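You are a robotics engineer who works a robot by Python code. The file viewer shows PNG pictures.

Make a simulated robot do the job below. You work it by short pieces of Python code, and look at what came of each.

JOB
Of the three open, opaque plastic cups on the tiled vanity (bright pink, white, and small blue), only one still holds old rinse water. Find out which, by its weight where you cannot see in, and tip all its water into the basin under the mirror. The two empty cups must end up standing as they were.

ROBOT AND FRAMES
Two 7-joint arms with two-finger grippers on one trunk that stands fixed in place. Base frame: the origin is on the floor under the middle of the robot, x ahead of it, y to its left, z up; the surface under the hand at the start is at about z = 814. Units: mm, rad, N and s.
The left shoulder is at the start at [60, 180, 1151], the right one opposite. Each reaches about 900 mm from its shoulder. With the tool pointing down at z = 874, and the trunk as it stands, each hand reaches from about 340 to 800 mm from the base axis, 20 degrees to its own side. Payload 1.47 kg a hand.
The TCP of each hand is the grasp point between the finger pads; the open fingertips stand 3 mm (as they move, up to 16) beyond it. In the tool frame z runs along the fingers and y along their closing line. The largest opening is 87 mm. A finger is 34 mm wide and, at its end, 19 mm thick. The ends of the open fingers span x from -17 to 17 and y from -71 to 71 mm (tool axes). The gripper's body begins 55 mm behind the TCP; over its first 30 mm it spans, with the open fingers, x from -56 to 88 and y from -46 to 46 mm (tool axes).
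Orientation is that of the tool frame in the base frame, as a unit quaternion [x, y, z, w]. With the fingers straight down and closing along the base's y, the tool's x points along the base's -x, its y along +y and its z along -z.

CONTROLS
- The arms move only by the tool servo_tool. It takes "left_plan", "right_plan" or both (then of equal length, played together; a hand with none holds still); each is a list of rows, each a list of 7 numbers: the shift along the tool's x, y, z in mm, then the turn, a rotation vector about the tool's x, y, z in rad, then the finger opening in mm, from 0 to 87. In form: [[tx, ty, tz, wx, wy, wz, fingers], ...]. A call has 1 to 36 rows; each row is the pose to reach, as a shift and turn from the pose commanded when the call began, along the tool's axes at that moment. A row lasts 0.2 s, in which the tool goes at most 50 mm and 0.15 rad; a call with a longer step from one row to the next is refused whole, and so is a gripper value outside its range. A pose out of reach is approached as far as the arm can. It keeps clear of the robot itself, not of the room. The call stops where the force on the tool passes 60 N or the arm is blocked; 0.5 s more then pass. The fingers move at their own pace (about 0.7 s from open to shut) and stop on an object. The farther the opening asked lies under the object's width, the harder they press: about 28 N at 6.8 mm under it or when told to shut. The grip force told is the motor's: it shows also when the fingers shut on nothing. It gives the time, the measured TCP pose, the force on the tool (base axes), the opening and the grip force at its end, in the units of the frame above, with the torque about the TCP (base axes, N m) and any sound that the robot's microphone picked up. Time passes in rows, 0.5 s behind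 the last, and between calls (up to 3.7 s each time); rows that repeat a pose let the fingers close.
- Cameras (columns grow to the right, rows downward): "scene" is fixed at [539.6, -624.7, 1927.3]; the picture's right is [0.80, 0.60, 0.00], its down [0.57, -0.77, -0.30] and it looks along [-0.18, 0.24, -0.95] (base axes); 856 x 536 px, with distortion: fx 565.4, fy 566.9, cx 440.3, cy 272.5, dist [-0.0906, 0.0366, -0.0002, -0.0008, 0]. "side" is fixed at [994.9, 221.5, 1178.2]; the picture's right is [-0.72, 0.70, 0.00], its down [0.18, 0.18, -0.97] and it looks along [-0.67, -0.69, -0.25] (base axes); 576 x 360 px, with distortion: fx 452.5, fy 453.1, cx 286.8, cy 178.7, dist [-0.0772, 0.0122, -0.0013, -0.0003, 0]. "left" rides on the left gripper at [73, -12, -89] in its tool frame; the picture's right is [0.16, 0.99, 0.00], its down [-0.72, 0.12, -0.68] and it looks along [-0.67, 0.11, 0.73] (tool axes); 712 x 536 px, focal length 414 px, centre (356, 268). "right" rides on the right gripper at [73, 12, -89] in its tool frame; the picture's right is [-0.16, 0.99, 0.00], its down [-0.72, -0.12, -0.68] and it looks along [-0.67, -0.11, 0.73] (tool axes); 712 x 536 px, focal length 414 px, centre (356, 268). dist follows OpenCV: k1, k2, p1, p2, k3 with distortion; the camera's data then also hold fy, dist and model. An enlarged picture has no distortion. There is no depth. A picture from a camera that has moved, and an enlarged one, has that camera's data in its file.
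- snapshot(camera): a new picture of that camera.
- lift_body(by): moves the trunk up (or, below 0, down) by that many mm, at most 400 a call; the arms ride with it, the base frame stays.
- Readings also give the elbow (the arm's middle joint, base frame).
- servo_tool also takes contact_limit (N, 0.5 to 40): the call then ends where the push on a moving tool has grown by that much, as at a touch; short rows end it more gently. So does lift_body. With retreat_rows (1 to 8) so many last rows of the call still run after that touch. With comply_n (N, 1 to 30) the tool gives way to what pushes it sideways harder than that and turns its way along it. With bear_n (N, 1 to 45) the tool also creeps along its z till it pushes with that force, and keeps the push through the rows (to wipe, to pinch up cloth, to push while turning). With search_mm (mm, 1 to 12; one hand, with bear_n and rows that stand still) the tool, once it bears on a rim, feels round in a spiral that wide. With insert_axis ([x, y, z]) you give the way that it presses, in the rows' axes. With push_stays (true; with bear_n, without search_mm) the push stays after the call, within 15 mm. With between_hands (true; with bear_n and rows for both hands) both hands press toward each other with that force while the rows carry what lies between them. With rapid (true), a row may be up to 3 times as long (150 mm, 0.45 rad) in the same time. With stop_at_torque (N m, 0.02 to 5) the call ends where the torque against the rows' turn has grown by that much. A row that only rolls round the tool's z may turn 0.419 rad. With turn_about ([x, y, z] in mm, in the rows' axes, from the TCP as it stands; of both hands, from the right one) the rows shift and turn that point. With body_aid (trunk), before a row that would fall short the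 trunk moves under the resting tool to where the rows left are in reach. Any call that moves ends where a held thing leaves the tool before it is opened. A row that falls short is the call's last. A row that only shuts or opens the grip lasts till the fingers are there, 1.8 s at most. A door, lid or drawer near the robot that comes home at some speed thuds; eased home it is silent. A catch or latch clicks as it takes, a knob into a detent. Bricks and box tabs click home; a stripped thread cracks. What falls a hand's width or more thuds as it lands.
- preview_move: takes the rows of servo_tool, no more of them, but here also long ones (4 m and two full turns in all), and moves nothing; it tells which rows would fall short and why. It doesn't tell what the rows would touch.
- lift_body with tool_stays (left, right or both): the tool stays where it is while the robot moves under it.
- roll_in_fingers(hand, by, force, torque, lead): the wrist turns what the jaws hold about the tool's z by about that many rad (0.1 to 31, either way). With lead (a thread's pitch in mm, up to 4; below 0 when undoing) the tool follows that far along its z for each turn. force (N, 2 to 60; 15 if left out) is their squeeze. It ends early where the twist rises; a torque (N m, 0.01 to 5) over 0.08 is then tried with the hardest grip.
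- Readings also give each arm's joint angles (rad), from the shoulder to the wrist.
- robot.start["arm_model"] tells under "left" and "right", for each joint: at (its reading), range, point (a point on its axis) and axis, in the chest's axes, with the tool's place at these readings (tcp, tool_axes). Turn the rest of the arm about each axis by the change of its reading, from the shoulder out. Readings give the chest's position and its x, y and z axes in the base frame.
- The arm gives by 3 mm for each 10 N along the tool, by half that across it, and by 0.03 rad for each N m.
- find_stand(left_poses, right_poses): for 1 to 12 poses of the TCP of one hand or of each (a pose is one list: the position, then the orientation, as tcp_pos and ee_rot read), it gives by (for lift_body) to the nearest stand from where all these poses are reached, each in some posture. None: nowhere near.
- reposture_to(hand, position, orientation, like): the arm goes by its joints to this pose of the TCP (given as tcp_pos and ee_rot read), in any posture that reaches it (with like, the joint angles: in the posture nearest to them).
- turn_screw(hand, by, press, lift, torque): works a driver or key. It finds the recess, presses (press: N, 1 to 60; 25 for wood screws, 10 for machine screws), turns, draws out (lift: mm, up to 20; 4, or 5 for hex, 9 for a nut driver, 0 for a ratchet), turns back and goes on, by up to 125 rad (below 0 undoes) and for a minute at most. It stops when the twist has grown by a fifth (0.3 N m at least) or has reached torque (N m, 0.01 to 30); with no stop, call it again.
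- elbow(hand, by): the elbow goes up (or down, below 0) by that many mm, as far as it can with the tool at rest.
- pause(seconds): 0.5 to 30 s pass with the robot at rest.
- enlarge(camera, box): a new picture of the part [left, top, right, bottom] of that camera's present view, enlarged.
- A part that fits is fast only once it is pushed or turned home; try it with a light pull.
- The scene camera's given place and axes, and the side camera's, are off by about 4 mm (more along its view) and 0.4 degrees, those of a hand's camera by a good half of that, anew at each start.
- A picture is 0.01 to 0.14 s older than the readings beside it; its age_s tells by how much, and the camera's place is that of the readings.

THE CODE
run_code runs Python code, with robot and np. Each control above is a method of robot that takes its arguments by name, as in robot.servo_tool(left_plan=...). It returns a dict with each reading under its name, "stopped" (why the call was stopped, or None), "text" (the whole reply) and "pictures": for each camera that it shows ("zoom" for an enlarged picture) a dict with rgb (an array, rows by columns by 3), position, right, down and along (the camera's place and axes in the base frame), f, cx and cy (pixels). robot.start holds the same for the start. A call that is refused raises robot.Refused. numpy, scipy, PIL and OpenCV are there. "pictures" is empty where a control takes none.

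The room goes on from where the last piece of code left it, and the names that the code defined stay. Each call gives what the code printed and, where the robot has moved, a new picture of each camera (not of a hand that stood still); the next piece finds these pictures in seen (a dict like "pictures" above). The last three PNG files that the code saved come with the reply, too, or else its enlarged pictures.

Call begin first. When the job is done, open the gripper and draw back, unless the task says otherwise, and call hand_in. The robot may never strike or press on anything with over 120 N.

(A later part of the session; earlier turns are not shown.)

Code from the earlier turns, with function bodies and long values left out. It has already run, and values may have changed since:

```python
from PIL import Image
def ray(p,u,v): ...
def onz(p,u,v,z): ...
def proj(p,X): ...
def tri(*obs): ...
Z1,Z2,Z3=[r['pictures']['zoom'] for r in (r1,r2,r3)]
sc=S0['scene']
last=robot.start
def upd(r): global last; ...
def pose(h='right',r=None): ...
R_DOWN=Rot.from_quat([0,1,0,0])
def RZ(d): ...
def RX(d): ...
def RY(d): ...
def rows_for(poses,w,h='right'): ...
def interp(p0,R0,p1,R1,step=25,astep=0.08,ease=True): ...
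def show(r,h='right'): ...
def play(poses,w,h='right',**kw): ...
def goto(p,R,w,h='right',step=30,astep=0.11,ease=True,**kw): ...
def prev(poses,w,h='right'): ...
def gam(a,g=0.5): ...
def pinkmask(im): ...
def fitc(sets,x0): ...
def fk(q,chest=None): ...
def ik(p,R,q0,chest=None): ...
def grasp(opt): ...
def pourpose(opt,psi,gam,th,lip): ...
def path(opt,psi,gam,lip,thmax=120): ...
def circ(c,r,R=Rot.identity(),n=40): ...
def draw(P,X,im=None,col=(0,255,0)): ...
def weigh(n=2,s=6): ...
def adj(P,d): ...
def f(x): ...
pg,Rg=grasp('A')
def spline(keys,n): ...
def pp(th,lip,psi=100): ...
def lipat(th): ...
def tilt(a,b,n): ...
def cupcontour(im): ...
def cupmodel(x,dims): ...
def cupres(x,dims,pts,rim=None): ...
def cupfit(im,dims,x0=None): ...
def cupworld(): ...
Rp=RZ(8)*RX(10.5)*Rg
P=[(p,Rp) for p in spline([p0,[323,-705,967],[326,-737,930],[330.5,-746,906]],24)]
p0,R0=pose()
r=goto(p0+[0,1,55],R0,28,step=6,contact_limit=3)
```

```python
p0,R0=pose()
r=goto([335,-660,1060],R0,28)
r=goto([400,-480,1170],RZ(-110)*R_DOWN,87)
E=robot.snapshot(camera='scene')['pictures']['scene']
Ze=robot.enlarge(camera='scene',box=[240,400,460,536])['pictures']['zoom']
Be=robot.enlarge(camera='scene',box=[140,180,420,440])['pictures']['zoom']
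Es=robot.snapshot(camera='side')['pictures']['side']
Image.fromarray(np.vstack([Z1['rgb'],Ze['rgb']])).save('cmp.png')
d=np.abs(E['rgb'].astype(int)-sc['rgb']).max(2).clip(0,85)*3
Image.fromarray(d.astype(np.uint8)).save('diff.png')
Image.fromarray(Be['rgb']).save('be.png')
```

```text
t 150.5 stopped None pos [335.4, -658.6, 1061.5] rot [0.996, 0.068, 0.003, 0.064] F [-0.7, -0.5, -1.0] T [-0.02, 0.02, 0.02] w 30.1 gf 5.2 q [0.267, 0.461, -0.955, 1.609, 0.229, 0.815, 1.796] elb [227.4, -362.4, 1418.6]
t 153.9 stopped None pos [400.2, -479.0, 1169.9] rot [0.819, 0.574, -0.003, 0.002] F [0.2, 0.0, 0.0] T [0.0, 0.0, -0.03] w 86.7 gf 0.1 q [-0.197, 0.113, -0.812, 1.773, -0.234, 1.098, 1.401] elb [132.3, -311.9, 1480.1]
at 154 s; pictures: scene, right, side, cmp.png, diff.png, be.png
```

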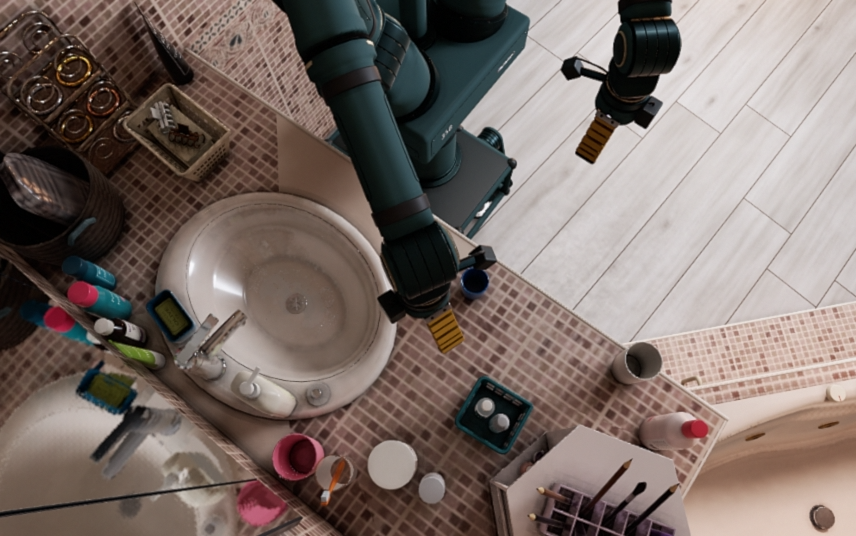

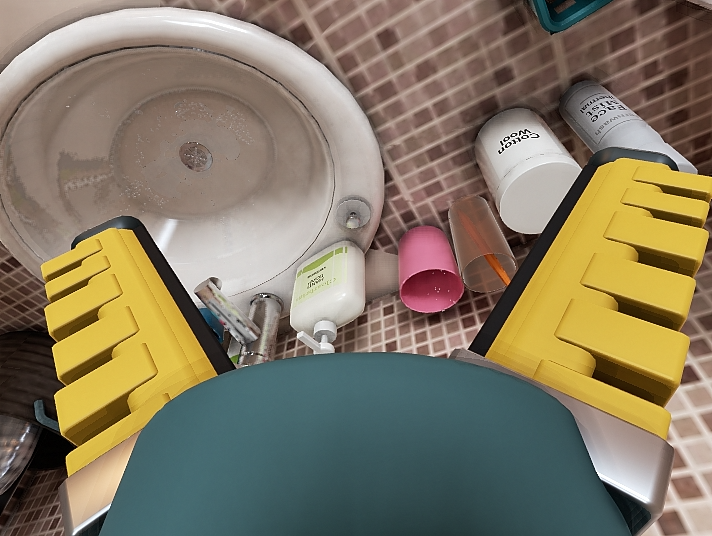

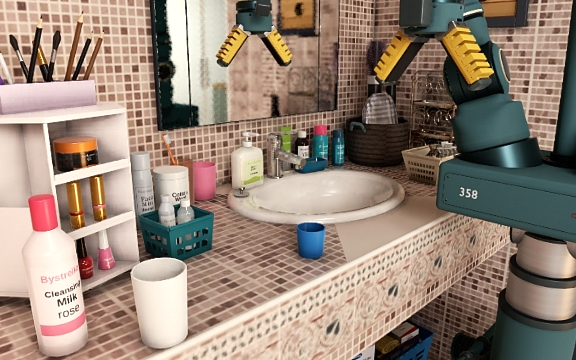

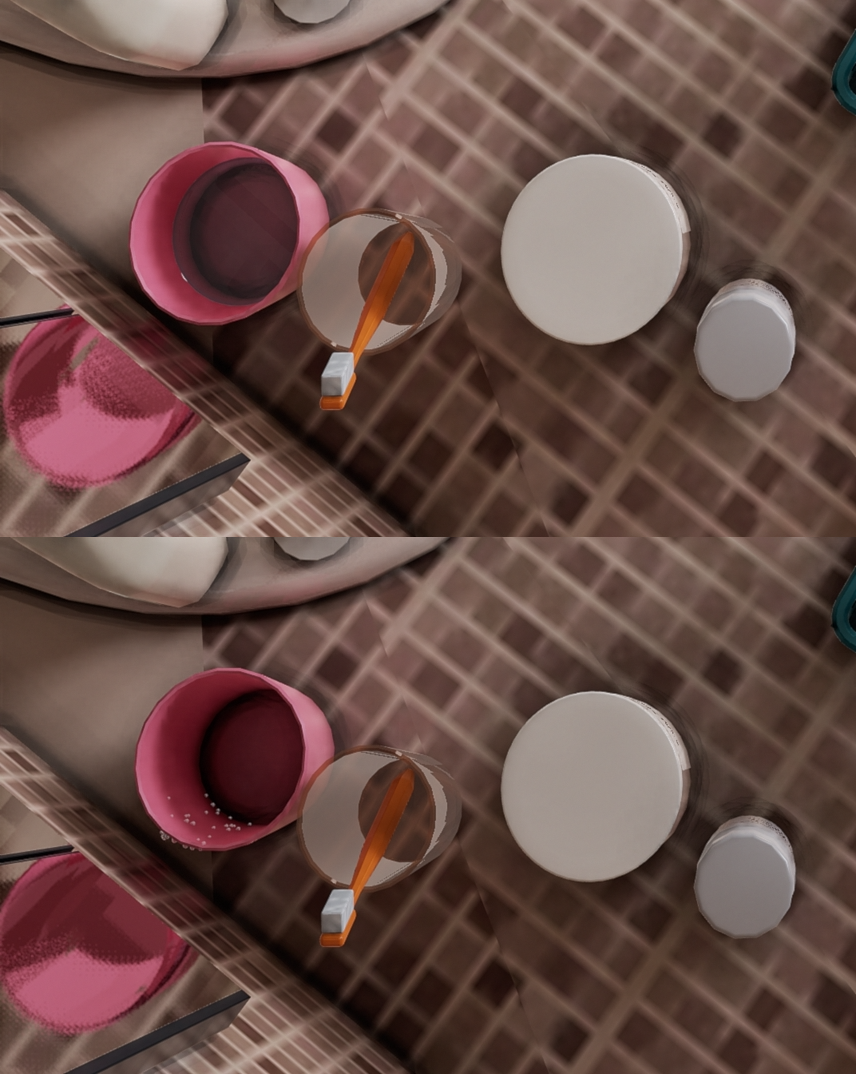

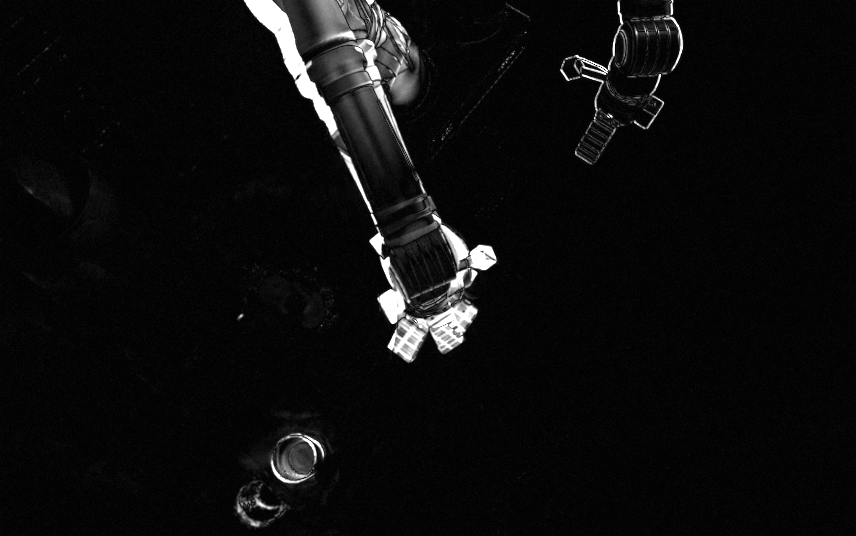

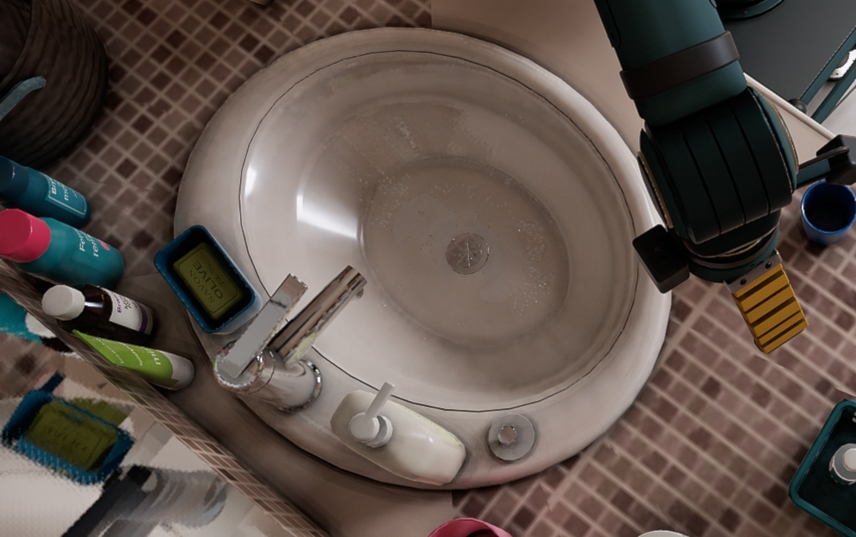

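Request:
hand_in()

```text
Handed in.
```

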